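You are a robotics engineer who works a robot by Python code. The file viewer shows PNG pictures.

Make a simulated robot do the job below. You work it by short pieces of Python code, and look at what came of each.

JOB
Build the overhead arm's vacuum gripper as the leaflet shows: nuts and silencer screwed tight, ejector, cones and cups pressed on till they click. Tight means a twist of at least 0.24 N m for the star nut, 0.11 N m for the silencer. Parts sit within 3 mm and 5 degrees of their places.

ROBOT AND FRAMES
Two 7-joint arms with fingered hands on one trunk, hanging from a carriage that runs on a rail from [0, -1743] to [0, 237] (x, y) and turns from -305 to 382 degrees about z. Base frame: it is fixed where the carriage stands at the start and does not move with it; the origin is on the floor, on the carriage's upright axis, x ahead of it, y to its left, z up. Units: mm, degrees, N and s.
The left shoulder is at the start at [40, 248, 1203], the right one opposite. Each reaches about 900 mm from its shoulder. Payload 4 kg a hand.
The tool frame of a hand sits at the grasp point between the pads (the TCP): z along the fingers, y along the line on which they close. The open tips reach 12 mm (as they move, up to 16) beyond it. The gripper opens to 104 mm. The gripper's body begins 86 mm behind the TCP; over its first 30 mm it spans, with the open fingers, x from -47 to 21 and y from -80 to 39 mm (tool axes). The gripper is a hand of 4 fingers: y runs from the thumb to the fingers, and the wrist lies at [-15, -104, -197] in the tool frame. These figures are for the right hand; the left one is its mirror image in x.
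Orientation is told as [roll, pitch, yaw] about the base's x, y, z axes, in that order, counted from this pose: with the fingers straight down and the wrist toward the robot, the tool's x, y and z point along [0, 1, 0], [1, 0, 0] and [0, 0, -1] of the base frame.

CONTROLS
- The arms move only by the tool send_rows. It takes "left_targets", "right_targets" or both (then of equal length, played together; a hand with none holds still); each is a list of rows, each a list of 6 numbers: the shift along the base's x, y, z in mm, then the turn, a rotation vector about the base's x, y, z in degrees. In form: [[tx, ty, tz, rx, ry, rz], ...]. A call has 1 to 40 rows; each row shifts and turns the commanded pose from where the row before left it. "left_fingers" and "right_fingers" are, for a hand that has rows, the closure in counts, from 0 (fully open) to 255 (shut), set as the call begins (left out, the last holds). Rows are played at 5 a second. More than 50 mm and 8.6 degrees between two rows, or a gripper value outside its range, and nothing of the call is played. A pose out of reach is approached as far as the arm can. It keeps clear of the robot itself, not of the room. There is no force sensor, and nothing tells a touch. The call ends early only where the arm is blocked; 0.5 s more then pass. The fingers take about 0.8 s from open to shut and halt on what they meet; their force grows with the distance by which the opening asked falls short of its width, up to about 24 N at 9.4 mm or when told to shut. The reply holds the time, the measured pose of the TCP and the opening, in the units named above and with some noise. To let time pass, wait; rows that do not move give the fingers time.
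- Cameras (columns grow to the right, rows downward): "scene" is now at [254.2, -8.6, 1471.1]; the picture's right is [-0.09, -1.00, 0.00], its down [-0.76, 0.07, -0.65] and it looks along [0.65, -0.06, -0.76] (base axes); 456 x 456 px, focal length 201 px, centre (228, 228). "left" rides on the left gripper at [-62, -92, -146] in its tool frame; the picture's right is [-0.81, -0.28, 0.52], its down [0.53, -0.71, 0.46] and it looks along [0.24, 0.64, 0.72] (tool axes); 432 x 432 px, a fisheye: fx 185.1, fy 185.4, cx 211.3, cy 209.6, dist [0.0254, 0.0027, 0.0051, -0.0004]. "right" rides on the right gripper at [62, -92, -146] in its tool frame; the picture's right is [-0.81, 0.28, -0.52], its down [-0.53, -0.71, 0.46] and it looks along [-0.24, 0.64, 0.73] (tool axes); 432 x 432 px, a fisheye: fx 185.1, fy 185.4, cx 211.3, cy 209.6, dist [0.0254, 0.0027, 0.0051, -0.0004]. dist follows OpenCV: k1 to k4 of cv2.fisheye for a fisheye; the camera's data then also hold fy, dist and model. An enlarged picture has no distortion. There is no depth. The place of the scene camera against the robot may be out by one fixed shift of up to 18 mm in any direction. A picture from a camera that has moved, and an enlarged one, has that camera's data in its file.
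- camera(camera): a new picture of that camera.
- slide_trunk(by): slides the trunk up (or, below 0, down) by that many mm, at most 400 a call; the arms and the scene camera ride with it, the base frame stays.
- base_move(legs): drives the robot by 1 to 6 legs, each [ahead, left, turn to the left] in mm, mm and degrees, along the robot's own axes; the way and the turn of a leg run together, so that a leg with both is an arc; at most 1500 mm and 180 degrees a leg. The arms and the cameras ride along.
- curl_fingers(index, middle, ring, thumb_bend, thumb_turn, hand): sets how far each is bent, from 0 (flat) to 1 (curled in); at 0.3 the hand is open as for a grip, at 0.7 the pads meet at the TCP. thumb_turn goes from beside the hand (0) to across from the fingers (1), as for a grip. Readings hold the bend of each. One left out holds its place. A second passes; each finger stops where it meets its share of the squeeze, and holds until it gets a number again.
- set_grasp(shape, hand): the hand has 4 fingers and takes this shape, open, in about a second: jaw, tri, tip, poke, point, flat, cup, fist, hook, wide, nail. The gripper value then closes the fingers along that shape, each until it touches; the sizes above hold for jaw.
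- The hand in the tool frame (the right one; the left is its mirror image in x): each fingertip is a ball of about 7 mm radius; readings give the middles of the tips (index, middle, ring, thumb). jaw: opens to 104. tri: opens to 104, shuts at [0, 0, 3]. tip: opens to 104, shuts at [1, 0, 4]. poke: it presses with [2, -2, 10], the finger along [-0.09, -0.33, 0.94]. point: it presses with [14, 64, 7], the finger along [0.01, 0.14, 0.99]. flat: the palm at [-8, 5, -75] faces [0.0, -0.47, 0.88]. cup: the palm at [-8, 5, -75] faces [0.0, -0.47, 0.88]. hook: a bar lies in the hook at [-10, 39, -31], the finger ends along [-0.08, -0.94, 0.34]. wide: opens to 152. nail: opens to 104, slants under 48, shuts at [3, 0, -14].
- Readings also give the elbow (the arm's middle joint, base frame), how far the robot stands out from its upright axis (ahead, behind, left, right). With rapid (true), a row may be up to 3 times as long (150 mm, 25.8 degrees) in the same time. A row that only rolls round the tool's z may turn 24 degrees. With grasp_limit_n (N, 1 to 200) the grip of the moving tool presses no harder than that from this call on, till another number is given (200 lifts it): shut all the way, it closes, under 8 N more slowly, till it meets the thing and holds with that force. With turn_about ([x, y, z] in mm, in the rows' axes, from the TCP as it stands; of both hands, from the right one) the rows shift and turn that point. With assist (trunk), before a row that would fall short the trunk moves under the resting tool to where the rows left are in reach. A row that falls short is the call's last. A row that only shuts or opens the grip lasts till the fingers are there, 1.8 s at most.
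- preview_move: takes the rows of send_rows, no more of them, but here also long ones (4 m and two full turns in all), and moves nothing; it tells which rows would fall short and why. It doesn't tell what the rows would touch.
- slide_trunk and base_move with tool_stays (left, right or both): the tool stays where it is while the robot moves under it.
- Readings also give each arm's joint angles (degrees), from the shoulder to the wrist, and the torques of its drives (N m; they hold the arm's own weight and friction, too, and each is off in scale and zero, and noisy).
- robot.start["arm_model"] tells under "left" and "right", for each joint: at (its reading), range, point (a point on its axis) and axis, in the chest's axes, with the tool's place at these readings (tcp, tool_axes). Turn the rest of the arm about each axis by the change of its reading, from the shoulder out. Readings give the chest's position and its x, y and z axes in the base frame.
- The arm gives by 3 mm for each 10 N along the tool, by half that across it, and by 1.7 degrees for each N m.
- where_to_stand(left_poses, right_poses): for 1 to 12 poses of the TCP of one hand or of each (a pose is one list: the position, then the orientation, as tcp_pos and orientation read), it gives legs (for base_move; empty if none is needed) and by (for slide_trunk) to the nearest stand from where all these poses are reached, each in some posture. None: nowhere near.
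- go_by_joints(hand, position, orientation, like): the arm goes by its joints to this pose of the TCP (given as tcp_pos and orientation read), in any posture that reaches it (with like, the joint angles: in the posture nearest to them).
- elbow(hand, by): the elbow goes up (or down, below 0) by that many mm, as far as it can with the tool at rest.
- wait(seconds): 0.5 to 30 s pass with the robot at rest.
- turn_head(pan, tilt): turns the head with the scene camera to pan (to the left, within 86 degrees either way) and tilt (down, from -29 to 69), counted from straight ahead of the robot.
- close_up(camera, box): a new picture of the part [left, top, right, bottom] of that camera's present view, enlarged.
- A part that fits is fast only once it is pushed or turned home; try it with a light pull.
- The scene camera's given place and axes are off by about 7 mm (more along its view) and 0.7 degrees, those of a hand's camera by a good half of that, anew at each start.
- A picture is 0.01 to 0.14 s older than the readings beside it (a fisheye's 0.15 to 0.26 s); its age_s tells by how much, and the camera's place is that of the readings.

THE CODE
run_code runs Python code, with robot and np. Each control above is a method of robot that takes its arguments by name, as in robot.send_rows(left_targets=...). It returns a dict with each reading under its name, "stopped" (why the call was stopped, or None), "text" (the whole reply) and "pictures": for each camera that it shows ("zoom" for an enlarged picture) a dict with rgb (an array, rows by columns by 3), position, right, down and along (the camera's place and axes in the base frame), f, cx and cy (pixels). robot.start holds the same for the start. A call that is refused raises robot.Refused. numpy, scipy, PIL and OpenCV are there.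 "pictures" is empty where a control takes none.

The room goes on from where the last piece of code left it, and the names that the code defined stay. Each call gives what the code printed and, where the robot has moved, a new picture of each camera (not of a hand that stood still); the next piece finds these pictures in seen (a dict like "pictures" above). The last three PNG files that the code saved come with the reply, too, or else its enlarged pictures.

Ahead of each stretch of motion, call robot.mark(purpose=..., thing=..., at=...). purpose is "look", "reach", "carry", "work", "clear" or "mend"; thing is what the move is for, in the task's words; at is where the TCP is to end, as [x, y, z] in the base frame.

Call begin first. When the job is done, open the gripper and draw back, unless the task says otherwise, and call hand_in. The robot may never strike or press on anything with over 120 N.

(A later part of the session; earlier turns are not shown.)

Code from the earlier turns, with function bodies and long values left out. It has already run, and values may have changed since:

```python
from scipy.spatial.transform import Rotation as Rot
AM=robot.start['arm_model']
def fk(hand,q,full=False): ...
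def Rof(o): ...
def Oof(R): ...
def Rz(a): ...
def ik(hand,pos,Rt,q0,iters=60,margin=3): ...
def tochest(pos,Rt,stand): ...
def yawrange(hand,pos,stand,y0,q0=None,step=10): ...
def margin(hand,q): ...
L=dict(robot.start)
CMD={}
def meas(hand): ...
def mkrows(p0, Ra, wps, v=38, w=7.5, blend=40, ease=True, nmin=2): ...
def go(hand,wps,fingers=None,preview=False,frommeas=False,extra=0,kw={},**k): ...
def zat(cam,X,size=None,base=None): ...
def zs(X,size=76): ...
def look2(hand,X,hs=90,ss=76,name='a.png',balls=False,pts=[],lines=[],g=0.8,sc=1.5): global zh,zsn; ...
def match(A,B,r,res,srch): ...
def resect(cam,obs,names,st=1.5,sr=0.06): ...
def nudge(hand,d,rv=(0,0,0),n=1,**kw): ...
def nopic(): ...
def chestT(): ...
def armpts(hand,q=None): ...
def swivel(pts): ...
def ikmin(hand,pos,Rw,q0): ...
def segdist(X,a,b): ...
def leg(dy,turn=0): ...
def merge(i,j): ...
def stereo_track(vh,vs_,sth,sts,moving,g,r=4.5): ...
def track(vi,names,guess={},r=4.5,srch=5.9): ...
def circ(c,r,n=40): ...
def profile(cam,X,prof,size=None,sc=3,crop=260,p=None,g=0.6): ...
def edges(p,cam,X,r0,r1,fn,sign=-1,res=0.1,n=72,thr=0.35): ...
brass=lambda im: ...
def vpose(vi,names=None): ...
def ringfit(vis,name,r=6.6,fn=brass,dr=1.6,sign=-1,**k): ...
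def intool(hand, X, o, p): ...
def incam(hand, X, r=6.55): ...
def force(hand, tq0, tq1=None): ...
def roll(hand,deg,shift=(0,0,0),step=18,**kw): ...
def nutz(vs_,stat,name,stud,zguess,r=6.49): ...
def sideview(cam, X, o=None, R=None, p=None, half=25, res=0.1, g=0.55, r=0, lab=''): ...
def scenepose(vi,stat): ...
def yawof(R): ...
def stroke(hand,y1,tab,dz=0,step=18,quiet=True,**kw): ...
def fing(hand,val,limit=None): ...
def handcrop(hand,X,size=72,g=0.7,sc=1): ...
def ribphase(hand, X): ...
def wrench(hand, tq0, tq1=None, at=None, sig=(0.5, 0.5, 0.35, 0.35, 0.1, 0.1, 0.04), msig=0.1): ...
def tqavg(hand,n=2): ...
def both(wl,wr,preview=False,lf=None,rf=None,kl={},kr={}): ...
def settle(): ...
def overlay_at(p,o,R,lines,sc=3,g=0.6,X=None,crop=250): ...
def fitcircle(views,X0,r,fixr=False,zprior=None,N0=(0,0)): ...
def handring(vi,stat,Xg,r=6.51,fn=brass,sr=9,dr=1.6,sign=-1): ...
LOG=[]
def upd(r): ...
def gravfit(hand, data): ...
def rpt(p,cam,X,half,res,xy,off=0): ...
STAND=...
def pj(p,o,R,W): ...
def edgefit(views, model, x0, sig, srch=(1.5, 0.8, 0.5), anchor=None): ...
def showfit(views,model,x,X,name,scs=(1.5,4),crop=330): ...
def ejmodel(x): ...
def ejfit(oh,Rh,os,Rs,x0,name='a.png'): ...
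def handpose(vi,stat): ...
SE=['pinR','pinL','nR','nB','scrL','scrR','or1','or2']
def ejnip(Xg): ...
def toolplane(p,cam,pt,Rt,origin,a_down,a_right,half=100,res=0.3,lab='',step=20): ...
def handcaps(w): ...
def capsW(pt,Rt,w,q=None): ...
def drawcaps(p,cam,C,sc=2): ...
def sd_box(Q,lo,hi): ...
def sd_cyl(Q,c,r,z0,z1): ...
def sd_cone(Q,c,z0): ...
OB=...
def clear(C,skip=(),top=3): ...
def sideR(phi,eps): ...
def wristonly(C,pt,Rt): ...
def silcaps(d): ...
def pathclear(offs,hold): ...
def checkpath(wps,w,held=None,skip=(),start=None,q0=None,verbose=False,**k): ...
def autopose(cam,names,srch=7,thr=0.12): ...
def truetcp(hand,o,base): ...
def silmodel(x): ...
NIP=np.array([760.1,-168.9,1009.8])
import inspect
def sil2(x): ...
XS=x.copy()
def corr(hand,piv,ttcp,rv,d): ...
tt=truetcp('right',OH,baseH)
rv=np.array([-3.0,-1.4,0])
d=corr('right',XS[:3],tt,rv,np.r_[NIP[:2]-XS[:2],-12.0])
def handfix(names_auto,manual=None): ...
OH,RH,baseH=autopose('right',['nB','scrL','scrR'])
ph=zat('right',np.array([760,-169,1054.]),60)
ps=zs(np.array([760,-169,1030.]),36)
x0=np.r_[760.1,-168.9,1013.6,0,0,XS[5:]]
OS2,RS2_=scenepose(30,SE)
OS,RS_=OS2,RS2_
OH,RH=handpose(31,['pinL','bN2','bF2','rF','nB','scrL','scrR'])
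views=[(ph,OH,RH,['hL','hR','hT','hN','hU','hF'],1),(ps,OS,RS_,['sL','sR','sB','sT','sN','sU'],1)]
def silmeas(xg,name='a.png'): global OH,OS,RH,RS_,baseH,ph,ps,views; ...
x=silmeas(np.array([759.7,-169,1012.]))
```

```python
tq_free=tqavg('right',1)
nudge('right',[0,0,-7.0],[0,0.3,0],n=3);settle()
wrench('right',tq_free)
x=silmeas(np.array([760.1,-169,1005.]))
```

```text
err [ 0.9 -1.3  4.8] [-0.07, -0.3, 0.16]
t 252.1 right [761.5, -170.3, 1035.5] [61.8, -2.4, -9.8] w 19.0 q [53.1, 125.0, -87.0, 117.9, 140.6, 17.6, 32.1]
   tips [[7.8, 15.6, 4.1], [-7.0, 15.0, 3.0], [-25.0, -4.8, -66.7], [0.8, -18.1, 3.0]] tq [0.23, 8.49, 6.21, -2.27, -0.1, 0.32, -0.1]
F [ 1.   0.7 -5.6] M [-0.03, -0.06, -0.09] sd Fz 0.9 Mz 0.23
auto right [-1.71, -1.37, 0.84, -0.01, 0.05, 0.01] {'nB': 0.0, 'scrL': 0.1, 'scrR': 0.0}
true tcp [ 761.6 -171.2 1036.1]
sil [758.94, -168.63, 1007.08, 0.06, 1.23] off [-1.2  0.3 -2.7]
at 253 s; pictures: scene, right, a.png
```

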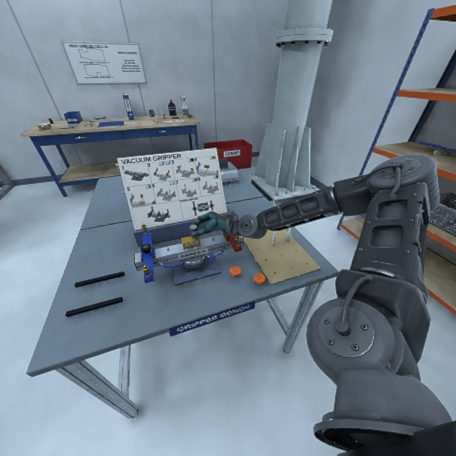

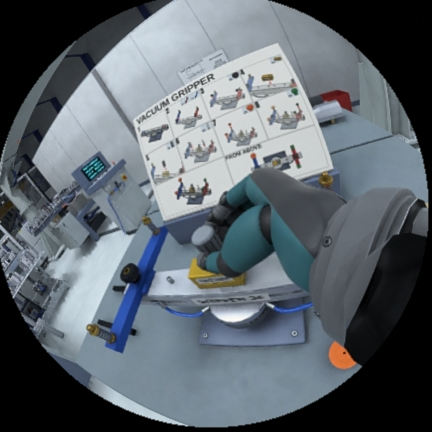

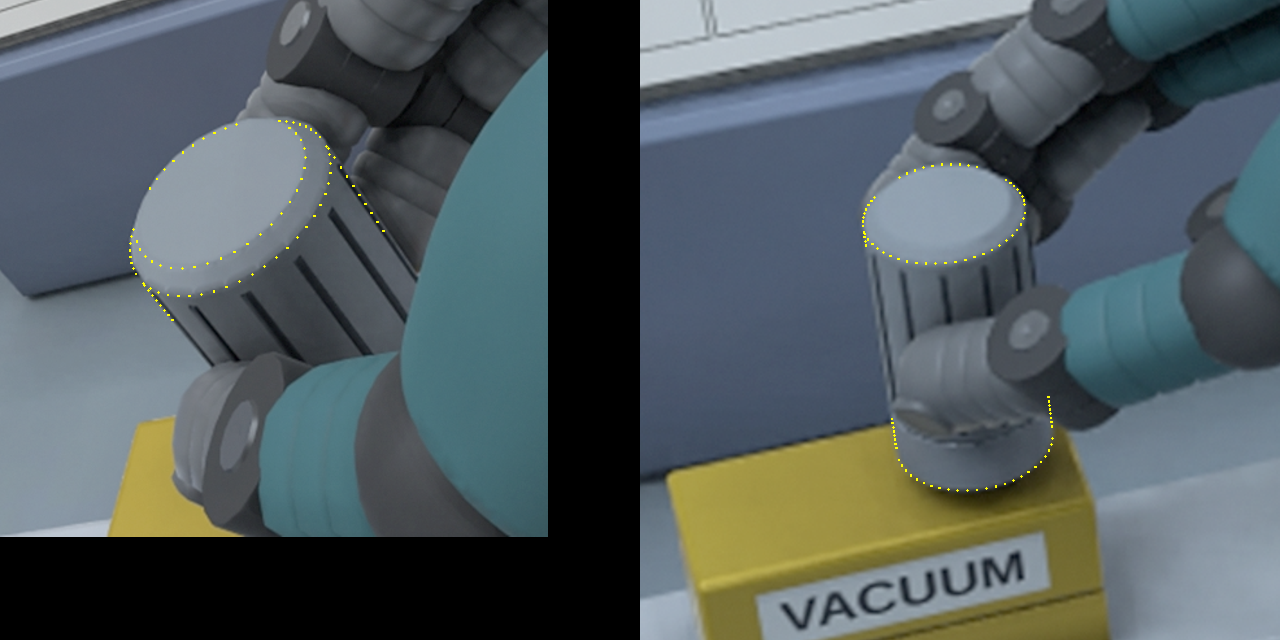

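```python
p0,R0=CMD['right'];off=np.array([1.5,-2.3,0])
wps=[(p0+Rz(-a)@off-off+[0,0,-a*1.25/360],Rz(-a)@R0) for a in (25,50)]
q,end=checkpath(wps,20,w=7.5)
go('right',wps,preview=True,w=7.5)
print({k:v for k,v in OB.items()} if isinstance(OB,dict) else OB)
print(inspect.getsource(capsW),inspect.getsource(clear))
```

```text
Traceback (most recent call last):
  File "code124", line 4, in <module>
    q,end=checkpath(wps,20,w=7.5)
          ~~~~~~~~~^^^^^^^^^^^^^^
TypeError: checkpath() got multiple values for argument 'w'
at 253 s; pictures: none, as the robot has not moved
```

```python
q,end=checkpath(wps,20)
go('right',wps,preview=True)
print(OB)
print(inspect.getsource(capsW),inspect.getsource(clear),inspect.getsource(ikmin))
```

```text
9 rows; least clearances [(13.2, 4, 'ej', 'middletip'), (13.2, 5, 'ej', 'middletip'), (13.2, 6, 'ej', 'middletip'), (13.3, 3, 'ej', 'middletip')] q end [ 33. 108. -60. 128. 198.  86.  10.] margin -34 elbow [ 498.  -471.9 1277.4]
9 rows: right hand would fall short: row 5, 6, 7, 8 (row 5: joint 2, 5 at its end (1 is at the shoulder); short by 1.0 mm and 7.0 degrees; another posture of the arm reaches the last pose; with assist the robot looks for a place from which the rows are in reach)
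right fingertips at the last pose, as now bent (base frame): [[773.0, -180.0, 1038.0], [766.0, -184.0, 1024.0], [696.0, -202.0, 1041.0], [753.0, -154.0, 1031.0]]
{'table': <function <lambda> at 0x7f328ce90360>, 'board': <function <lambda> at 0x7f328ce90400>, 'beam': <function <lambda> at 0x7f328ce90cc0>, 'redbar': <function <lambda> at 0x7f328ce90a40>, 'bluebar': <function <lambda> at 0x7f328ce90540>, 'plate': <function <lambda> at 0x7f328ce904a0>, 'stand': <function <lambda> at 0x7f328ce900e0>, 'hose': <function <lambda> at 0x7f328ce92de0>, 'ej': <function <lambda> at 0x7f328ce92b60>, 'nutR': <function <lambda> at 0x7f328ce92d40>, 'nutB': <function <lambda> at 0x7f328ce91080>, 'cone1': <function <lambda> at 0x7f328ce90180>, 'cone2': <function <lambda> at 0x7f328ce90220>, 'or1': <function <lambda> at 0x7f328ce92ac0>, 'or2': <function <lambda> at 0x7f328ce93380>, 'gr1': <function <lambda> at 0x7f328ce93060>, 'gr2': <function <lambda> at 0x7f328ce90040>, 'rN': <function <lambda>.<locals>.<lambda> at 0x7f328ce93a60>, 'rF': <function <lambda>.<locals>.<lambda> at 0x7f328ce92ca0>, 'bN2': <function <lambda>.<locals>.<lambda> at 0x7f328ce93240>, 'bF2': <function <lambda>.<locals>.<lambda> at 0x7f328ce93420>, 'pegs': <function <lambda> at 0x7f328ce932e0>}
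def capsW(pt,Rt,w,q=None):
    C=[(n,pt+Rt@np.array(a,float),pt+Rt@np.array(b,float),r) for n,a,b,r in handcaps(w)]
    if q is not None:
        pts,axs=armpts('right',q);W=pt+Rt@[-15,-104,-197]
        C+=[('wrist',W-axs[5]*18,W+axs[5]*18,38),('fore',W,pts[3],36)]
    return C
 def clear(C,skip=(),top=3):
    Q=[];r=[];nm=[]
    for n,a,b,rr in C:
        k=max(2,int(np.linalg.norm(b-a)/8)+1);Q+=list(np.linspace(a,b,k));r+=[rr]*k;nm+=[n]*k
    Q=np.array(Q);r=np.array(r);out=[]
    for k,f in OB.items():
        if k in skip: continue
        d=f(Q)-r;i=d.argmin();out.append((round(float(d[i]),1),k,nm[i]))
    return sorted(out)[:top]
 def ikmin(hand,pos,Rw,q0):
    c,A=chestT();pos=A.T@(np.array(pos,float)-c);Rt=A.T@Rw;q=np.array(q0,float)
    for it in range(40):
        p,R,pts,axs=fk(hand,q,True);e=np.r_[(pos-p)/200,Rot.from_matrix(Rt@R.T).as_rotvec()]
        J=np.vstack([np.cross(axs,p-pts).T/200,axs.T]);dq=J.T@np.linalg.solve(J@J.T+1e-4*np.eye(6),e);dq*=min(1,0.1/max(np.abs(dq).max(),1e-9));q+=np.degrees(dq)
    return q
at 253 s; pictures: scene
```

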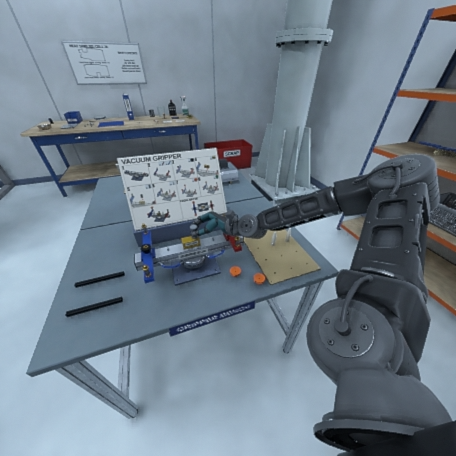

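```python
print(AM['right']['range'] if 'range' in AM['right'] else AM['right'].keys())
for a in (24,28):
    go('right',[(p0+Rz(-a)@off-off+[0,0,-a*1.25/360],Rz(-a)@R0)],preview=True)
for y0 in (0,60,120):
    print(yawrange('right',[760,-169,1043],STAND if np.ndim(STAND) else None,y0) if False else '')
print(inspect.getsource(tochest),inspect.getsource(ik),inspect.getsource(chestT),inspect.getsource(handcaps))
```

```text
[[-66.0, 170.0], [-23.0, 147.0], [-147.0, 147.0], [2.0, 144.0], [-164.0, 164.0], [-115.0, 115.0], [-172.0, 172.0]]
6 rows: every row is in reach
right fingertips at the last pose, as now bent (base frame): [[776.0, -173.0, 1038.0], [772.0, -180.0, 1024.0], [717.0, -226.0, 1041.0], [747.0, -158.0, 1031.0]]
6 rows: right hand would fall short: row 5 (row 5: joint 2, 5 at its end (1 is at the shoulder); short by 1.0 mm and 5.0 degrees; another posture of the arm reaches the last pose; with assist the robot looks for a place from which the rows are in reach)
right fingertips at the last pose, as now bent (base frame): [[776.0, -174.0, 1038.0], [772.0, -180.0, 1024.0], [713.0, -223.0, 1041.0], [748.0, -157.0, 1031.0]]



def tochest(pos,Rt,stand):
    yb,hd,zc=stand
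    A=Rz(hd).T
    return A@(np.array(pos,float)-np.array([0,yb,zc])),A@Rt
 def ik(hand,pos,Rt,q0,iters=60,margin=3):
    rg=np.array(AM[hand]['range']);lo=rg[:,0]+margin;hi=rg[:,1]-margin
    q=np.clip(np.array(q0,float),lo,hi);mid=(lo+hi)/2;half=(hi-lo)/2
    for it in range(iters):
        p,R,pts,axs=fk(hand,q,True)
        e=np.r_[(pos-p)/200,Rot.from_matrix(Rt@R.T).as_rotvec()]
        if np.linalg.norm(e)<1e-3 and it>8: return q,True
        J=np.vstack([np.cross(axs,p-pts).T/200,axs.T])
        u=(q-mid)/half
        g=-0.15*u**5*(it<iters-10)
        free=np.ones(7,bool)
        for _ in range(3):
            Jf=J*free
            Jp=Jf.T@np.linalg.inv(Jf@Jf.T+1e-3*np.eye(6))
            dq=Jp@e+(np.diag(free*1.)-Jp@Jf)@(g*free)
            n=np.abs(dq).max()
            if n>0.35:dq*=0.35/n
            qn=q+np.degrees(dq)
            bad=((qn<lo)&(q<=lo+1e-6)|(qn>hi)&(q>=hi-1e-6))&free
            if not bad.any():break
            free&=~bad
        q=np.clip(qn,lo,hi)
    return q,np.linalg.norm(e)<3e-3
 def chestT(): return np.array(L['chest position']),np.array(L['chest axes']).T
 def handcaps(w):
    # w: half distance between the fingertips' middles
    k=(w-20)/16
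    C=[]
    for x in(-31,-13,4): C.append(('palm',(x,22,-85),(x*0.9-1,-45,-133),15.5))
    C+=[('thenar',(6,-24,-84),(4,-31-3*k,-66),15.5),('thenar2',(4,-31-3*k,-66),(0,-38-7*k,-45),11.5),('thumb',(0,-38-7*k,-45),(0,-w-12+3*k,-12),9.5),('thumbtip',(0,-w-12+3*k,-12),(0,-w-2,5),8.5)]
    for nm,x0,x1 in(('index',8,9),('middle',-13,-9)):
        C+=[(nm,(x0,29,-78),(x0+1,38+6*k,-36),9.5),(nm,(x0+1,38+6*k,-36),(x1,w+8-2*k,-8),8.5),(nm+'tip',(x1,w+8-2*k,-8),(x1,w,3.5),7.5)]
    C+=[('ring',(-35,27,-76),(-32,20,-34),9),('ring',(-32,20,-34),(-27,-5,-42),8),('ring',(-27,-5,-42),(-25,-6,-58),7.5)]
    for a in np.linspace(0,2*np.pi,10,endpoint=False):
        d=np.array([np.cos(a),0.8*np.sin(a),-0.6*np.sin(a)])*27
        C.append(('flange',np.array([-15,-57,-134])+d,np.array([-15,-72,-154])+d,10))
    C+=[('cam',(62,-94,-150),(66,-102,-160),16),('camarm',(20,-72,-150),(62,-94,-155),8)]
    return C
at 253 s; pictures: scene
```

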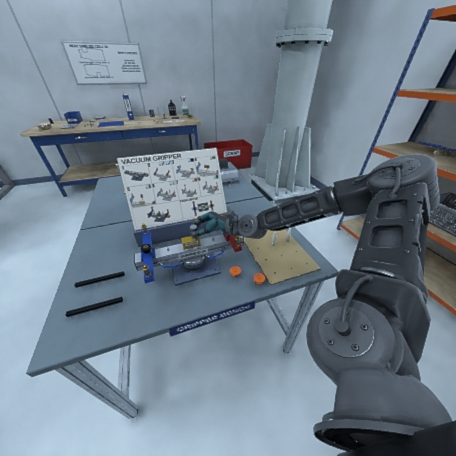

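```python
a=20
robot.mark(purpose='work',thing='silencer',at=(p0+Rz(-a)@off-off).tolist())
go('right',[(p0+Rz(-a)@off-off+[0,0,0.3],Rz(-a)@R0)]);settle()
look2('right',np.array([760,-169,1035.]),hs=80,ss=40)
```

```text
rows 5 err [ 1.4 -1.4  4.4] [55.54, -28.18, -7.75]
["right joints allow a turn about the tool's z of: [0.0, -290.0]"]
t 254.2 right [761.2, -170.8, 1035.4] [62.2, -2.3, -30.0] w 18.5 q [-5.7, 138.3, -54.2, 127.5, 163.6, 50.9, 56.5]
   tips [[9.5, 14.2, 2.9], [-7.0, 15.0, 3.0], [-25.0, -4.8, -66.7], [1.3, -19.3, 2.6]] tq [4.75, 11.75, 2.61, -3.18, 0.15, 0.4, -0.1]
at 255 s; pictures: scene, right, a.png
```

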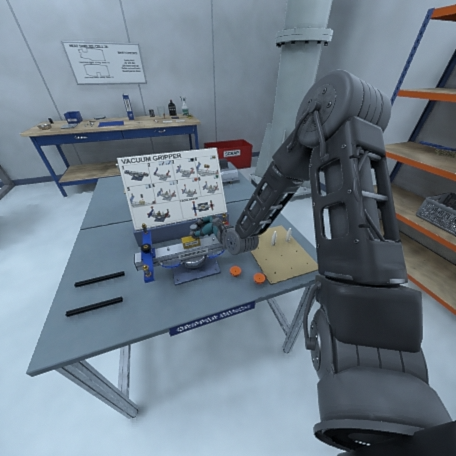

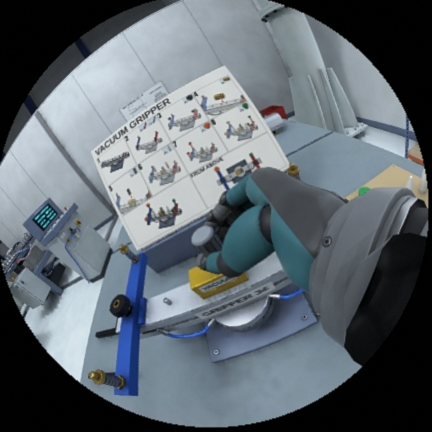

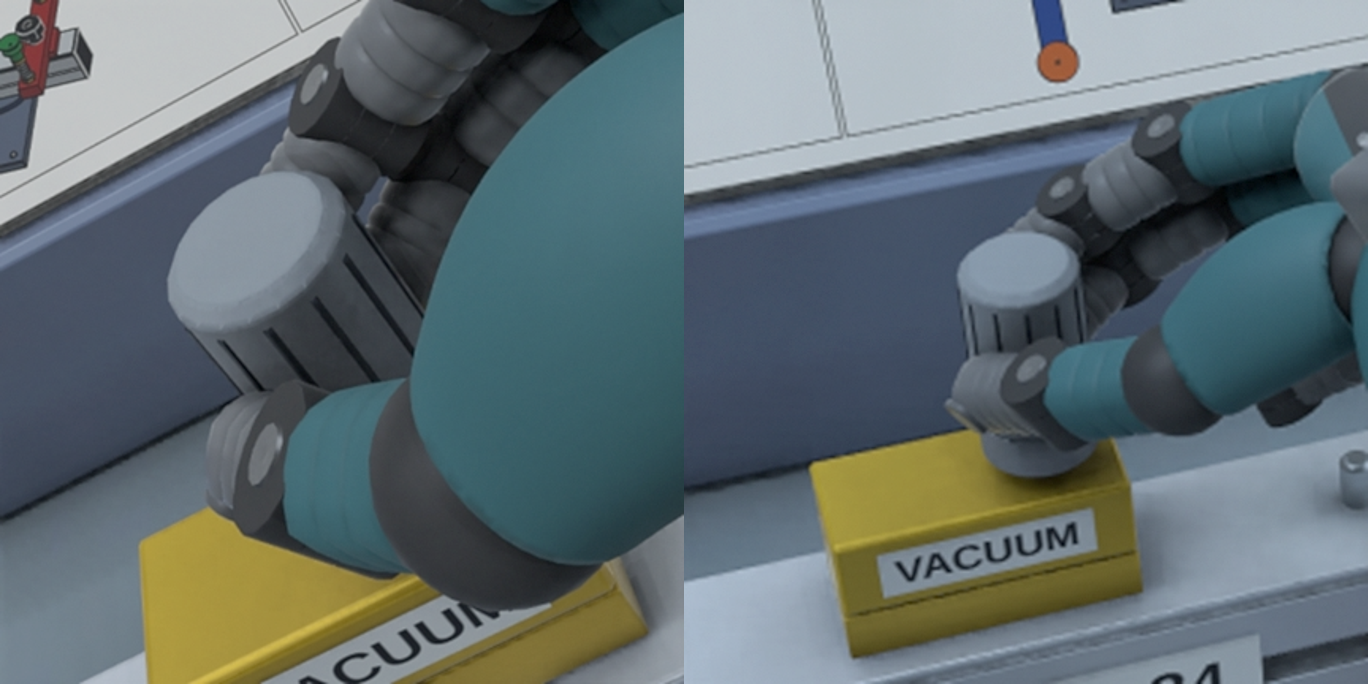

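```python
pc,Rc=CMD['right']
AX=np.array([760.1,-168.9])
def plan(yend):
    return [([760,-168,1040],sideR(-105,55)),([760,-169,1043],[0,0,15]),([760,-169,1042],[0,0,90]),([760,-169,1042],[0,0,yend])]
for ye in(150,170):
    wps=plan(ye);q,end=checkpath(wps,32);r=go('right',wps,preview=True,blend=2)
st=(L['chest position'][1],60.4,L['chest position'][2])
for dz in(0,65,130):
    print(dz,yawrange('right',[760,-169,1043],(st[0],st[1],st[2]+dz),40))
print(L['trunk travel left (down, up)'])
```

```text
27 rows; least clearances [(18.1, 0, 'ej', 'middletip'), (19.9, 1, 'ej', 'middletip'), (20.6, 25, 'ej', 'ring'), (20.6, 26, 'ej', 'ring')] q end [  93.   46. -192.   16.  192. -143. -107.] margin -45 elbow [ 551.6 -214.9 1187.6]
28 rows: right hand would fall short: row 17, 18, 19, 20, 21, 22, 23, 24, 25, 26, 27 (row 17: joint 3, 5 at its end (1 is at the shoulder); short by 1.0 mm and 7.0 degrees; no clear posture reaches the last pose from here; with assist the robot looks for a place from which the rows are in reach)
right fingertips at the last pose, as now bent (base frame): [[745.0, -167.0, 1051.0], [749.0, -160.0, 1036.0], [809.0, -120.0, 1053.0], [773.0, -185.0, 1043.0]]
30 rows; least clearances [(18.1, 0, 'ej', 'middletip'), (19.8, 1, 'ej', 'middletip'), (20.6, 25, 'ej', 'ring'), (20.6, 26, 'ej', 'ring')] q end [  88.   40. -202.    9.  183. -147. -130.] margin -55 elbow [ 542.5 -188.7 1168.6]
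31 rows: right hand would fall short: row 17, 18, 19, 20, 21, 22, 23, 24, 25, 26, 27, 28, 29, 30 (row 17: joint 3, 5 at its end (1 is at the shoulder); short by 1.0 mm and 6.0 degrees; no clear posture reaches the last pose from here; with assist the robot looks for a place from which the rows are in reach)
right fingertips at the last pose, as now bent (base frame): [[745.0, -172.0, 1051.0], [746.0, -165.0, 1035.0], [788.0, -106.0, 1053.0], [777.0, -180.0, 1042.0]]
0 ([10, 60], array([ 104. ,  116. , -109.6,   86.1,  152.8,  -47.4,  -10.1]))
65 ([-10, 50], array([ 112.3,  115.2, -123.8,   82.1,  157.2,  -45.9,  -19.7]))
130 ([-20, 50], array([ 133.1,  119.4, -140.6,   75.7,  148.8,  -48.5,  -21.9]))
[-327.0, 436.0]
at 255 s; pictures: scene
```

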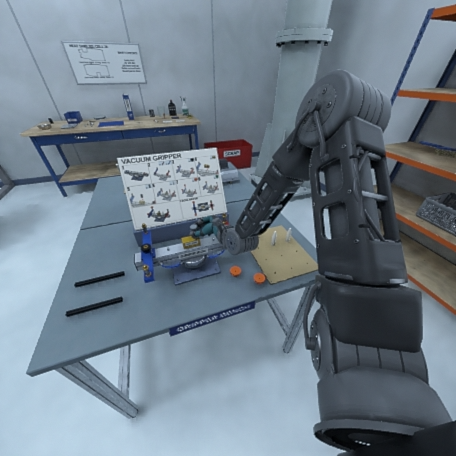

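```python
for t,q,tq,w in LOG[-120::4]: print(t,q,w)
rng=np.random.default_rng(0);rg=np.array(AM['right']['range'])
for dz in(0,65):
    res=[]
    for k in range(14):
        y0=rng.uniform(-90,180);q0=rg[:,0]+(rg[:,1]-rg[:,0])*rng.uniform(.15,.85,7)
        r=yawrange('right',[760,-169,1043],(st[0],st[1],st[2]+dz),round(y0,-1),q0)
        if r: print(dz,round(y0,-1),r[0],np.round(r[1]))
```

```text
188.7 [-16.7, 119.1, -27.4, 69.6, 125.2, -99.1, 161.8] 47.9
196.6 [25.5, 136.6, -65.8, 113.8, 74.4, -33.8, 83.4] 25.7
199.5 [9.9, 124.1, -43.8, 99.2, 90.7, -79.3, 129.3] 24.4
203.1 [16.0, 129.8, -46.3, 96.5, 93.9, -81.6, 119.5] 47.8
209.9 [-65.8, 112.3, 0.1, 41.4, 111.7, -61.6, 101.6] 82.5
219.7 [54.9, 103.2, -61.8, 84.9, 128.2, -60.9, -55.8] 52.5
222.5 [54.4, 102.3, -63.1, 84.0, 128.6, -59.4, -56.9] 52.5
225.0 [54.2, 102.2, -63.7, 84.1, 129.0, -58.6, -57.4] 52.4
227.3 [54.2, 102.0, -63.3, 83.9, 128.5, -59.1, -57.0] 52.4
230.3 [55.5, 102.4, -58.2, 83.6, 126.3, -64.4, -53.6] 79.3
237.5 [118.9, 142.2, -120.3, 82.1, 143.6, -40.1, -13.2] 40.7
241.9 [124.2, 140.2, -127.6, 82.8, 142.7, -33.8, -14.4] 20.8
248.9 [52.5, 126.0, -85.8, 118.6, 141.9, 16.7, 31.8] 19.2
251.3 [52.3, 125.5, -85.8, 118.1, 141.7, 17.1, 31.6] 19.1
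254.7 [-5.7, 138.3, -54.2, 127.5, 163.6, 50.8, 56.5] 18.6
0 80.0 [-60.0, 80.0] [ 69.  81. -84.  34. -14. 101. 144.]
0 60.0 [10.0, 60.0] [ 112.  102. -119.   64.  160.  -73.  -23.]
0 -70.0 [-130.0, 70.0] [ -15.  114.  -12.  120.   43. -100. -156.]
0 30.0 [10.0, 70.0] [  45.  119.  -82.   96. -149.  -34.  -47.]
0 30.0 [-140.0, 80.0] [-45.  50.  62.  96. 114. -49.  17.]
0 -20.0 [-140.0, 70.0] [150.  23. 128. 128. -19. -57. -93.]
65 0.0 [-10.0, 0.0] [ 123.  137. -126.  115. -134.   22.  -91.]
65 -60.0 [-130.0, 80.0] [ 17. -16.  47. 121. -54. -55.  96.]
65 20.0 [-130.0, 80.0] [ 28.  12.  80. 100.  42. -99.   3.]
65 10.0 [-130.0, 80.0] [  9.  11.  70. 108.  51. -79.  20.]
65 50.0 [-10.0, 80.0] [ 11. 104. -61.  71.  32.  62. 126.]
65 -0.0 [-110.0, -0.0] [  61.  119.  -99.  115.  -46.  -21. -147.]
65 40.0 [-130.0, 80.0] [ -8.  38.  58.  82.  91. -80.   6.]
at 255 s; pictures: none, as the robot has not moved
```

```python
def prev_rows(rows,hand='right'):
    r=robot.preview_move(**{hand+'_targets':rows});return r['text'].split('\n')[0]
def base_rows(yv):
    rows,end=mkrows(pc,Rc,[([760,-168,1040],sideR(yv-90 if yv<-30 else -115,55)),([760,-169,1043],[0,0,yv])],blend=2,w=8.0,ease=False);return rows
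for yv in(-60,-30,0):
    b=base_rows(yv);n=len(b)
    up=[[0,0,0,0,0,10.]]*14;dn=[[0,0,0,0,0,-10.]]*14
    print(yv,n,'up:',prev_rows(b+up));print('   down:',prev_rows(b+dn))
for dz in(0,65,130,200):
    print(dz,yawrange('right',[760,-169,1043],(st[0],st[1],st[2]+dz),0,[54,102,-63,84,128,-59,-57]))
```

```text
-60 8 up: right hand would fall short: row 1, 2, 3, 4, 5, 6, 7, 8, 9, 10, 11, 12 (row 1: joint 2, 5 at its end (1 is at the shoulder); short by 2.0 mm and 6.0 degrees; another posture of the arm reaches the last pose; with assist the robot looks for a place from which the rows are in reach)
   down: right hand would fall short: row 1, 2, 3, 4, 5, 6, 7, 8, 9, 10, 11, 12, 13, 14, 15, 16, 17, 18, 19, 20, 21, 22 (row 1: joint 2, 5 at its end (1 is at the shoulder); short by 2.0 mm and 6.0 degrees; no clear posture reaches the last pose from here; with assist the robot looks for a place from which the rows are in reach)
-30 7 up: right hand would fall short: row 2, 3, 4, 5, 6, 7, 8, 19, 20, 21 (row 2: joint 2, 5 at its end (1 is at the shoulder); short by 3.0 mm and 7.0 degrees; no clear posture reaches the last pose from here; with assist the robot looks for a place from which the rows are in reach)
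   down: right hand would fall short: row 2, 3, 4, 5, 6, 7, 8, 9, 10, 11, 12, 13, 14, 15, 16, 17, 18, 19, 20, 21 (row 2: joint 2, 5 at its end (1 is at the shoulder); short by 3.0 mm and 7.0 degrees; no clear posture reaches the last pose from here; it does with the tool turned by [1.0, -14.0, 26.0] degrees about the base axes; with assist the robot looks for a place from which the rows are in reach)
0 7 up: right hand would fall short: row 2, 3, 16, 17, 18, 19, 20, 21 (row 2: joint 2, 5 at its end (1 is at the shoulder); short by 3.0 mm and 7.0 degrees; no clear posture reaches the last pose from here; with assist the robot looks for a place from which the rows are in reach)
   down: right hand would fall short: row 2, 3, 10, 11, 12, 13, 14, 15, 16, 17, 18, 19, 20, 21 (row 2: joint 2, 5 at its end (1 is at the shoulder); short by 3.0 mm and 7.0 degrees; another posture of the arm reaches the last pose; with assist the robot looks for a place from which the rows are in reach)
0 ([-10, 60], array([ 58.8, 125.8, -88.6, 118.6, 151.1,  14.9,  19.9]))
65 ([-10, 60], array([  78.8,  121.6, -108.8,  114.6,  148.2,   15.7,   11.8]))
130 ([-20, 50], array([ 105.7,  124.1, -132.1,  108.6,  148.9,   12.7,   -2.3]))
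200 None
at 255 s; pictures: scene
```

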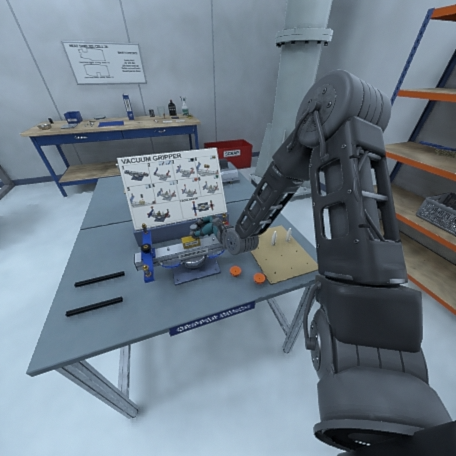

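```python
c,A=chestT();print(c,A,Rz(60.4))
for q in([54,102,-63,84,128,-59,-57],[-16.7,119.1,-27.4,69.6,125.2,-99.1,161.8],[25.5,136.6,-65.8,113.8,74.4,-33.8,83.4],L['right_joint angles']):
    p,R=fk('right',np.array(q,float))[:2];print(q,c+A@p,np.round(Oof(A@R)))
print(armpts('right')[0])
for t,q,tq,w in LOG[-135:-60:3]: print(t,q,w)
```

```text
[  -0.5 -202.9 1204.9] [[ 0.5 -0.9 -0. ]
 [ 0.9  0.5 -0. ]
 [ 0.  -0.   1. ]] [[ 0.5 -0.9  0. ]
 [ 0.9  0.5  0. ]
 [ 0.   0.   1. ]]
[54, 102, -63, 84, 128, -59, -57] [ 763.6 -150.7 1000.3] [-62.  10.  93.]
[-16.7, 119.1, -27.4, 69.6, 125.2, -99.1, 161.8] [ 762.  -338.8 1005.6] [ -61.   10. -132.]
[25.5, 136.6, -65.8, 113.8, 74.4, -33.8, 83.4] [ 760.4 -338.3 1004.6] [-61.   9.  -7.]
[-5.7, 138.3, -54.2, 127.5, 163.6, 50.8, 56.5] [ 760.2 -170.  1035.5] [  0.  -0. -20.]
[[ 172.7 -255.4 1204.9]
 [ 235.1 -290.9 1204.9]
 [ 294.9 -316.6 1277.2]
 [ 458.8 -371.8 1427.8]
 [ 516.8 -342.9 1330.8]
 [ 576.7 -274.  1109.8]
 [ 625.4 -257.1 1090.7]]
at 255 s; pictures: none, as the robot has not moved
```

```python
import types,dis
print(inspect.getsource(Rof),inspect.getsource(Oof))
R0=np.array([[0,1,0],[1,0,0],[0,0,-1.]]).T
def gl(code):
    s={i.argval for i in dis.get_instructions(code) if i.opname=='LOAD_GLOBAL'}
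    for c_ in code.co_consts:
        if isinstance(c_,types.CodeType): s|=gl(c_)
    return s
G_=globals();used={}
for n_,f_ in list(G_.items())+[('OB.'+k_,v_) for k_,v_ in OB.items()]:
    if isinstance(f_,types.FunctionType) and f_.__globals__ is G_:
        for g_ in gl(f_.__code__):
            if g_ in G_ and not isinstance(G_[g_],(types.FunctionType,types.ModuleType,type)): used.setdefault(g_,[]).append(n_)
print({k:v[:4] for k,v in used.items()})
print(meas('right')[1]-CMD['right'][1])
```

```text
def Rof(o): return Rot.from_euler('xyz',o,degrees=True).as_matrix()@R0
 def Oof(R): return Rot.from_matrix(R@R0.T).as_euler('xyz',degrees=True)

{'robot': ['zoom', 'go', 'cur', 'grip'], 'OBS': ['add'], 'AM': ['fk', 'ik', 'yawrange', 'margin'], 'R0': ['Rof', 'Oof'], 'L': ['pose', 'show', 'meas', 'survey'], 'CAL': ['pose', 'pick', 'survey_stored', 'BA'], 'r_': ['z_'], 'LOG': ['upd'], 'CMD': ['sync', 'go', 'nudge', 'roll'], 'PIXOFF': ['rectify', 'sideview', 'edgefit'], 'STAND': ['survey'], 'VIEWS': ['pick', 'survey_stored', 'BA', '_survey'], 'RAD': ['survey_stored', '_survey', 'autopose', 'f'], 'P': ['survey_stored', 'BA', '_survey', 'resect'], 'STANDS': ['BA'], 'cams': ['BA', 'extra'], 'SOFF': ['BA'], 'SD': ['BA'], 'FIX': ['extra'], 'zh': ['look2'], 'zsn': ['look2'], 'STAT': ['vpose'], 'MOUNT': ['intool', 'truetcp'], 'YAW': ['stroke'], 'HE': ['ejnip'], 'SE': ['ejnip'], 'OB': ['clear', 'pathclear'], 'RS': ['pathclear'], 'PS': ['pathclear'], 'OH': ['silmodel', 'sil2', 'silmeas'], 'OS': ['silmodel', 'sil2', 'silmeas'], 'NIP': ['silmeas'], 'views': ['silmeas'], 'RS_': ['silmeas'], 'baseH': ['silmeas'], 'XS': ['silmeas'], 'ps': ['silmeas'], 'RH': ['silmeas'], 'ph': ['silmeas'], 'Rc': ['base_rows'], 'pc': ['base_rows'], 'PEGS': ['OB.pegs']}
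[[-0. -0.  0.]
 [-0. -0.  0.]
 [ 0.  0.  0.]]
at 255 s; pictures: none, as the robot has not moved
```

```python
for yv in(-30,0,30):
    b=base_rows(yv);n=len(b)
    up=[[0,0,0,0,0,10.]]*22;dn=[[0,0,0,0,0,-10.]]*14
    print(yv,n,'up:',prev_rows(b+up));print('   down:',prev_rows(b+dn))
for dz in(0,65,130,200):
    print(dz,yawrange('right',[760,-169,1043],(st[0],st[1],st[2]+dz),90,[54,102,-63,84,128,-59,-57]))
for ye in(150,170):
    wps=plan(ye);q,end=checkpath(wps,32);r=go('right',wps,preview=True,blend=2)
```

```text
-30 8 up: right hand would fall short: row 2, 3, 4, 5, 6, 7, 8, 9, 10, 11, 12, 13, 14 (row 2: joint 2, 5 at its end (1 is at the shoulder); short by 3.0 mm and 8.0 degrees; another posture of the arm reaches the last pose; with assist the robot looks for a place from which the rows are in reach)
   down: right hand would fall short: row 2, 3, 4, 5, 6, 7, 8, 9, 10, 11, 12, 13, 14, 15, 16, 17, 18, 19, 20, 21, 22 (row 2: joint 2, 5 at its end (1 is at the shoulder); short by 3.0 mm and 8.0 degrees; another posture of the arm reaches the last pose; with assist the robot looks for a place from which the rows are in reach)
0 9 up: right hand would fall short: row 2, 3, 4, 5, 6, 7, 8, 9, 10, 11, 12, 29, 30, 31 (row 2: joint 2, 5 at its end (1 is at the shoulder); short by 3.0 mm and 8.0 degrees; another posture of the arm reaches the last pose; with assist the robot looks for a place from which the rows are in reach)
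   down: right hand would fall short: row 2, 3, 4, 5, 6, 7, 8, 9, 10, 11, 12, 13, 14, 15, 16, 17, 18, 19, 20, 21, 22, 23 (row 2: joint 2, 5 at its end (1 is at the shoulder); short by 3.0 mm and 8.0 degrees; another posture of the arm reaches the last pose; with assist the robot looks for a place from which the rows are in reach)
30 12 up: right hand would fall short: row 2, 3, 4, 5, 6, 7, 8, 9, 29, 30, 31, 32, 33, 34 (row 2: joint 2, 5 at its end (1 is at the shoulder); short by 3.0 mm and 8.0 degrees; another posture of the arm reaches the last pose; with assist the robot looks for a place from which the rows are in reach)
   down: right hand would fall short: row 2, 3, 4, 5, 6, 7, 8, 9 (row 2: joint 2, 5 at its end (1 is at the shoulder); short by 3.0 mm and 8.0 degrees; another posture of the arm reaches the last pose; with assist the robot looks for a place from which the rows are in reach)
0 ([-40, 150], array([ 60.6, 104.8, -63.5,  84.9, 126.9, -65. , -55. ]))
65 ([-60, 200], array([ 58.9, 103.8, -71.5,  85. , 130.6, -56.7, -60.8]))
130 ([-120, 200], array([ 56.8, 100.7, -78.5,  82.9, 135.3, -49.5, -67.6]))
200 ([-120, 200], array([ 53.9,  95.5, -84.9,  78. , 142.8, -43.1, -76.8]))
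30 rows; least clearances [(18.1, 0, 'ej', 'middletip'), (19.8, 1, 'ej', 'middletip'), (22.2, 2, 'ej', 'middletip'), (24.5, 3, 'ej', 'middletip')] q end [  56.   77.  -36.   55.  108. -116. -105.] margin -1 elbow [ 550.2 -368.7 1175. ]
30 rows: right hand would fall short: row 6, 8 (row 6: joint 2, 5 at its end (1 is at the shoulder); short by 3.0 mm and 7.0 degrees; another posture of the arm reaches the last pose; with assist the robot looks for a place from which the rows are in reach)
right fingertips at the last pose, as now bent (base frame): [[744.0, -171.0, 1041.0], [751.0, -156.0, 1040.0], [776.0, -150.0, 1110.0], [776.0, -181.0, 1041.0]]
33 rows; least clearances [(18.1, 0, 'ej', 'middletip'), (19.8, 1, 'ej', 'middletip'), (22.1, 2, 'ej', 'middletip'), (24.4, 3, 'ej', 'middletip')] q end [  64.   70.  -39.   48.   96. -128. -124.] margin -13 elbow [ 557.  -329.7 1171. ]
33 rows: right hand would fall short: row 6, 8, 32 (row 6: joint 2, 5 at its end (1 is at the shoulder); short by 3.0 mm and 7.0 degrees; another posture of the arm reaches the last pose; with assist the robot looks for a place from which the rows are in reach)
right fingertips at the last pose, as now bent (base frame): [[745.0, -177.0, 1041.0], [747.0, -160.0, 1040.0], [769.0, -146.0, 1110.0], [779.0, -174.0, 1041.0]]
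at 255 s; pictures: scene
```

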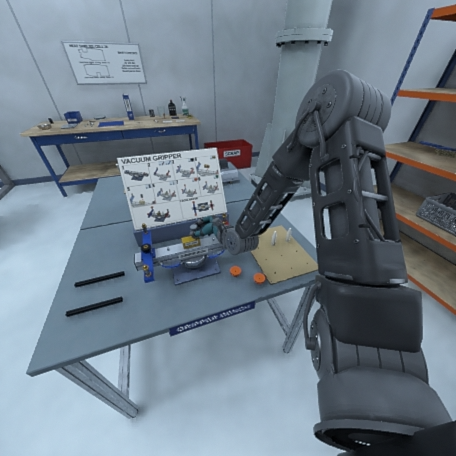

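```python
wpsA=[([760,-168,1038],sideR(-85,36)),([760,-168.5,1042],sideR(-45,62)),([760,-169,1043],[0,0,85]),([760,-169,1043],[0,0,120])]
qA,endA=checkpath(wpsA,32,blend=2);r=go('right',wpsA,preview=True,blend=2)
for dz in(0,80,130,180):
    q=qA.copy()
    for z_ in np.linspace(0,dz,6): q=ikmin('right',[760,-169,1043-z_],Rof([0,0,120]),q)
    out={}
    for y in list(range(120,201,10))+list(range(190,-121,-10)):
        q=ikmin('right',[760,-169,1043-dz],Rof([0,0,y]),q);out[y]=q.copy()
    print(dz)
    for y in(200,170,120,60,0,-40,-80,-120): print('   ',y,np.round(out[y]),round(margin('right',out[y]).min()))
```

```text
24 rows; least clearances [(18.0, 0, 'ej', 'middletip'), (19.6, 1, 'ej', 'middletip'), (21.5, 2, 'ej', 'middletip'), (23.1, 3, 'ej', 'middletip')] q end [-25. 132. -36.  69.  17.  77.  61.] margin 15 elbow [ 508.5 -321.1 1379.9]
24 rows: every row is in reach
right fingertips at the last pose, as now bent (base frame): [[745.0, -163.0, 1042.0], [760.0, -154.0, 1041.0], [784.0, -161.0, 1111.0], [769.0, -187.0, 1042.0]]
0
    200 [-50. 136. -15.  48. -13. 108.   1.] 7
    170 [-47. 132. -18.  48.  -0. 104.  26.] 11
    120 [-24. 131. -36.  69.  16.  76.  62.] 16
    60 [-12. 146. -50.  99.  39.  33.  91.] 1
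    0 [-35. 175. -53. 111.  67.  14. 139.] -28
    -40 [-69. 194. -75. 103.  57.  42. 204.] -47
    -80 [-82. 188. -86.  85.  47.  73. 250.] -78
    -120 [-84. 174. -87.  64.  48. 102. 287.] -115
80
    200 [-60. 134. -11.  48. -12. 100.   0.] 6
    170 [-57. 129. -12.  48.   0.  97.  24.] 9
    120 [-32. 125. -30.  69.  15.  70.  58.] 22
    60 [-15. 136. -46.  99.  41.  24.  83.] 11
    0 [-17. 142. -36. 111.  71. -23. 109.] 5
    -40 [-28. 144. -24. 102.  99. -48. 123.] 3
    -80 [-40. 142. -15.  85. 123. -71. 137.] 5
    -120 [-52. 139. -11.  64. 145. -90. 156.] 8
130
    200 [-68. 134.  -7.  45. -11.  97.  -1.] -2
    170 [-66. 128.  -7.  45.   1.  95.  22.] 0
    120 [-40. 121. -24.  67.  14.  67.  56.] 26
    60 [-17. 128. -44.  97.  41.  20.  78.] 19
    0 [ -7. 121. -34. 109.  58. -40. 104.] 26
    -40 [-23. 114.  -9. 101.  72. -71. 125.] 33
    -80 [-47. 118.  11.  83.  95. -87. 147.] 19
    -120 [-62. 122.  20.  61. 120. -97. 166.] 4
180
    200 [-79. 134.  -3.  39.  -7.  95.  -2.] -13
    170 [-78. 128.  -1.  39.   4.  93.  20.] -12
    120 [-51. 118. -16.  63.  15.  65.  54.] 15
    60 [-20. 120. -40.  94.  41.  16.  73.] 27
    0 [  3. 106. -39. 106.  49. -48. 101.] 38
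    -40 [  7.  84. -25.  98.  47. -89. 116.] 26
    -80 [  24.   65.  -23.   80.   42. -116.  135.] -1
    -120 [  36.   54.  -18.   57.   41. -128.  159.] -13
at 255 s; pictures: scene
```

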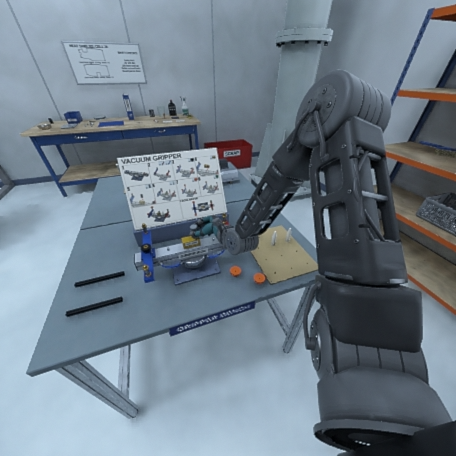

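```python
robot.mark(purpose='reach',thing='silencer',at=[760,-169,1043])
fing('right',125,limit=200);settle()
look2('right',np.array([760,-169,1030.]),hs=90,ss=40,lines=[circ([760.1,-168.9,z],12.45) for z in(1006.6,1051.7)])
```

```text
fingers 125 err [ 1.2 -1.8  3.5] w 53.1 tq [7.08, 13.33, 3.61, -4.17, -0.18, 0.98, 0.06] tips [[8.7, 33.0, 4.2], [-9.8, 33.5, 4.3], [0.2, -34.7, 2.7]]
at 257 s; pictures: scene, right, a.png
```

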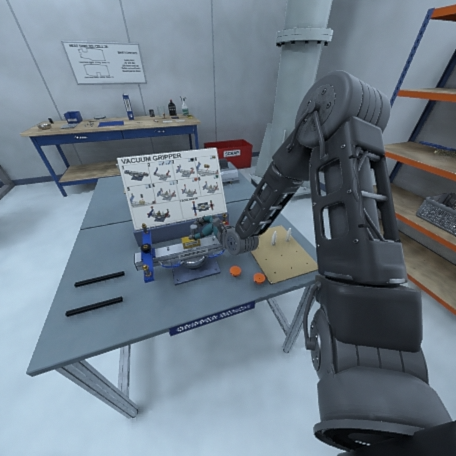

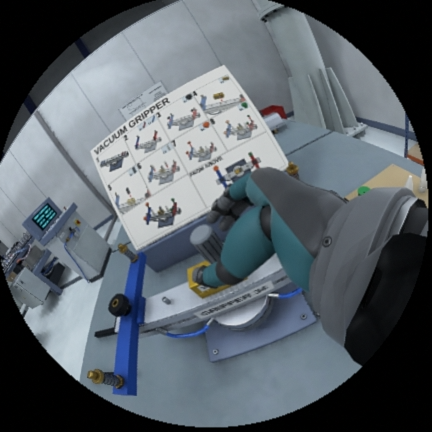

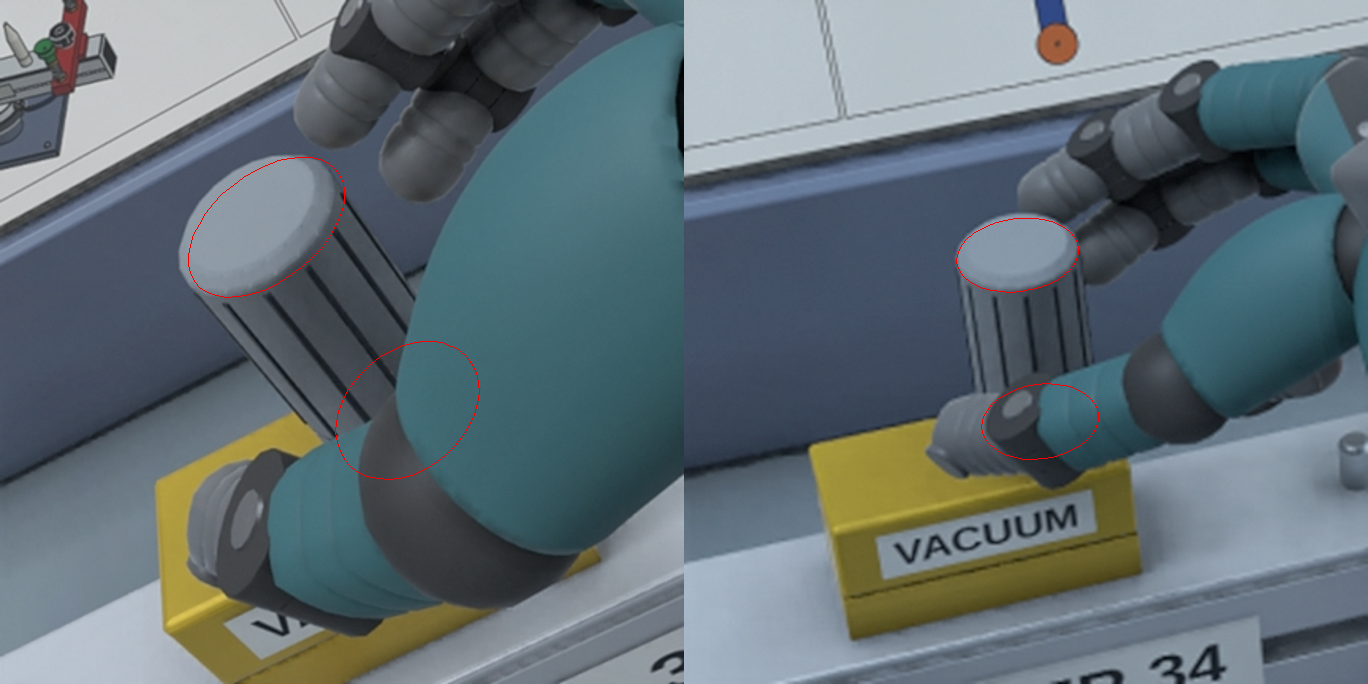

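```python
for ye in(160,180):
    wpsB=wpsA[:3]+[([760,-169,1043],[0,0,ye])]
    rows,end=mkrows(*CMD['right'],wpsB,blend=2,w=8.0)
    print(ye,len(rows),prev_rows(rows+[[0,0,0,0,0,-30.]]*(40-len(rows))))
```

```text
160 28 right hand would fall short: row 33, 34, 35, 36, 37, 38, 39 (row 33: joint 2, 7 at its end (1 is at the shoulder); short by 1.0 mm and 19.0 degrees; another posture of the arm reaches the last pose; with assist the robot looks for a place from which the rows are in reach)
180 30 right hand would fall short: row 36, 37, 38, 39, 40 (row 36: joint 2, 7 at its end (1 is at the shoulder); short by 1.0 mm and 29.0 degrees; another posture of the arm reaches the last pose; with assist the robot looks for a place from which the rows are in reach)
at 257 s; pictures: scene
```

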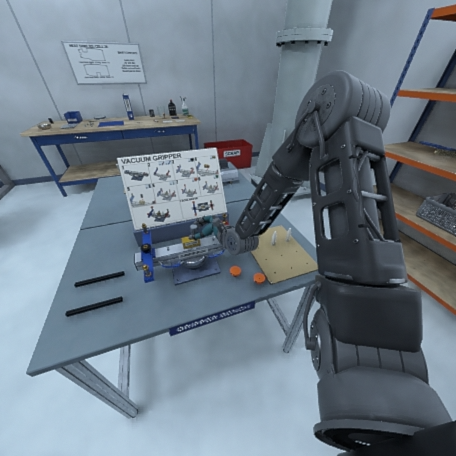

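```python
def simstrokes(q,dz,hi,lo,n=5,y0=120):
    for z_ in np.linspace(0,dz,6): q=ikmin('right',[760,-169,1043-z_],Rof([0,0,y0]),q)
    ys=list(range(y0,hi+1,10))
    for k in range(n):
        m=999;jump=0
        for y in ys+list(range(hi,lo-1,-10)):
            q2=ikmin('right',[760,-169,1043-dz],Rof([0,0,y]),q);jump=max(jump,np.abs(q2-q).max());q=q2;m=min(m,margin('right',q).min())
            if y==hi:qh=q.copy()
        print('  ',k,np.round(qh),np.round(q),round(m),round(jump));ys=list(range(lo,hi+1,10))
for dz in(100,140):
    print(dz);simstrokes(qA.copy(),dz,170,-90)
```

```text
100
   0 [-60. 128. -10.  47.   1.  96.  23.] [-44. 132.  -4.  79. 117. -81. 147.] 6 9
   1 [-60. 128. -10.  47.   1.  96.  23.] [-44. 132.  -3.  79. 116. -82. 147.] 6 10
   2 [-60. 129. -11.  47.   1.  96.  23.] [-44. 131.  -3.  79. 116. -82. 147.] 6 10
   3 [-60. 129. -11.  47.   2.  96.  23.] [-44. 130.  -2.  79. 114. -83. 148.] 6 11
   4 [-61. 130. -12.  47.   3.  96.  22.] [-44. 128.   0.  79. 112. -84. 148.] 5 11
140
   0 [-68. 128.  -6.  44.   2.  94.  22.] [-55. 117.  19.  77.  98. -91. 152.] -2 11
   1 [-68. 129.  -9.  44.   5.  94.  21.] [-56. 115.  23.  77.  96. -92. 152.] -2 22
   2 [  45.   65.  -28.   44.   90. -117. -134.] [-58. 114.  26.  77.  94. -94. 152.] -2 27
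   3 [ -71.  118.   20.   44.  158.  -96. -149.] [-94. 184. -79.  77. 234. -72.  87.] -98 33
   4 [ -95.  153.  -75.   44.  264. -115. -181.] [-94. 184. -79.  77. 234. -72.  86.] -143 38
at 257 s; pictures: none, as the robot has not moved
```

```python
wpsB=wpsA[:3]+[([760,-169,1043],[0,0,165])]
go('right',wpsB,blend=2,w=8.0)
```

```text
rows 29 err [ 0.8 -1.2  2.3] [0.12, 0.07, -0.0]
["right joints allow a turn about the tool's z of: [120.0, -240.0]"]
t 262.6 right [760.8, -170.2, 1045.3] [-0.1, -0.1, 165.0] w 53.4 q [-43.1, 127.2, -11.7, 49.1, -6.0, 102.9, 34.2]
   tips [[8.7, 33.0, 4.2], [-9.8, 33.5, 4.3], [-24.6, -7.1, -54.9], [0.2, -34.7, 2.7]] tq [13.55, 12.33, 3.89, -6.26, 0.23, 0.48, 0.08]
at 263 s; pictures: scene, right
```

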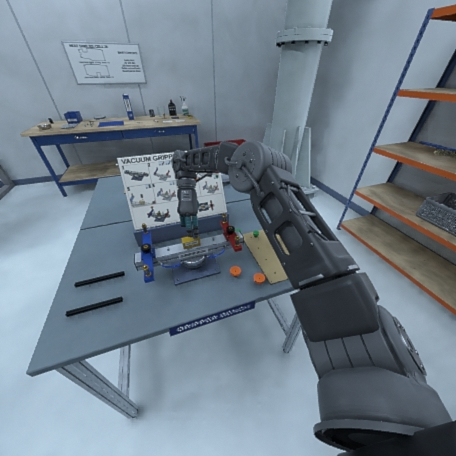

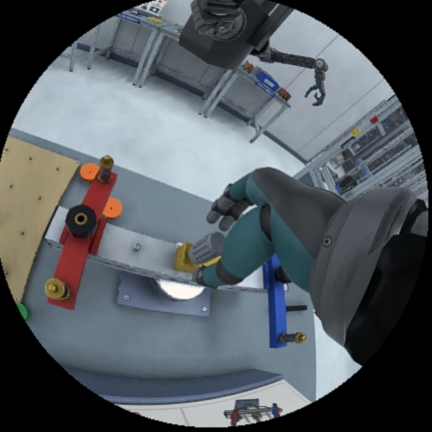

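```python
r=upd(robot.slide_trunk(by=100,tool_stays='right'));print(r['text']);settle()
print(meas('right')[0]-CMD['right'][0],L['chest position'])
look2('right',np.array([760,-169,1035.]),hs=90,ss=40,lines=[circ([760.1,-168.9,z],12.45) for z in(1006.6,1051.7)])
```

```text
t: 264.8
left_tcp_pos: [-176.1, 370.0, 1258.9]
left_orientation: [-0.1, 0.3, 47.0]
left_grip_width: 49.5
left_shape: tri
left_bend: [0.5, 0.51, 0.95, 0.51, 1.0]
left_fingertips: [[-8.9, 32.3, 4.1], [9.0, 31.9, 2.7], [25.2, -7.3, -55.1], [0.3, -32.8, 2.7]]
left_joint angles: [127.3, 100.1, -97.5, 120.9, 94.3, -82.0, 9.3]
left_joint torques: [7.73, -9.26, 6.73, -1.13, -0.05, 0.66, -0.04]
left_elbow: [-484.3, 100.7, 1282.9]
right_tcp_pos: [759.5, -171.3, 1044.7]
right_orientation: [0.0, -0.1, 164.9]
right_grip_width: 53.4
right_shape: tri
right_bend: [0.5, 0.5, 0.95, 0.49, 1.0]
right_fingertips: [[8.7, 33.0, 4.2], [-9.8, 33.5, 4.3], [-24.6, -7.1, -54.9], [0.2, -34.7, 2.7]]
right_joint angles: [-57.7, 125.5, -7.5, 48.2, -2.0, 94.7, 29.1]
right_joint torques: [14.96, 9.09, 2.79, -6.16, 0.23, 0.67, 0.14]
right_elbow: [552.1, -274.7, 1377.5]
trunk travel left (down, up): [-427.0, 336.0]
robot x, y, heading: [-2.4, -204.5, 60.3]
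stands out: [504.0, 94.0, 638.0, 808.0]
chest position: [0.4, -203.1, 1304.3]
chest axes: [[0.4945, 0.8692, 0.0], [-0.8692, 0.4945, 0.0], [0.0, 0.0001, 1.0]]
head pan, tilt: [-79.9, 38.0]
[-0.6 -2.3  1.9] [0.4, -203.0, 1304.3]
at 265 s; pictures: scene, left, a.png
```

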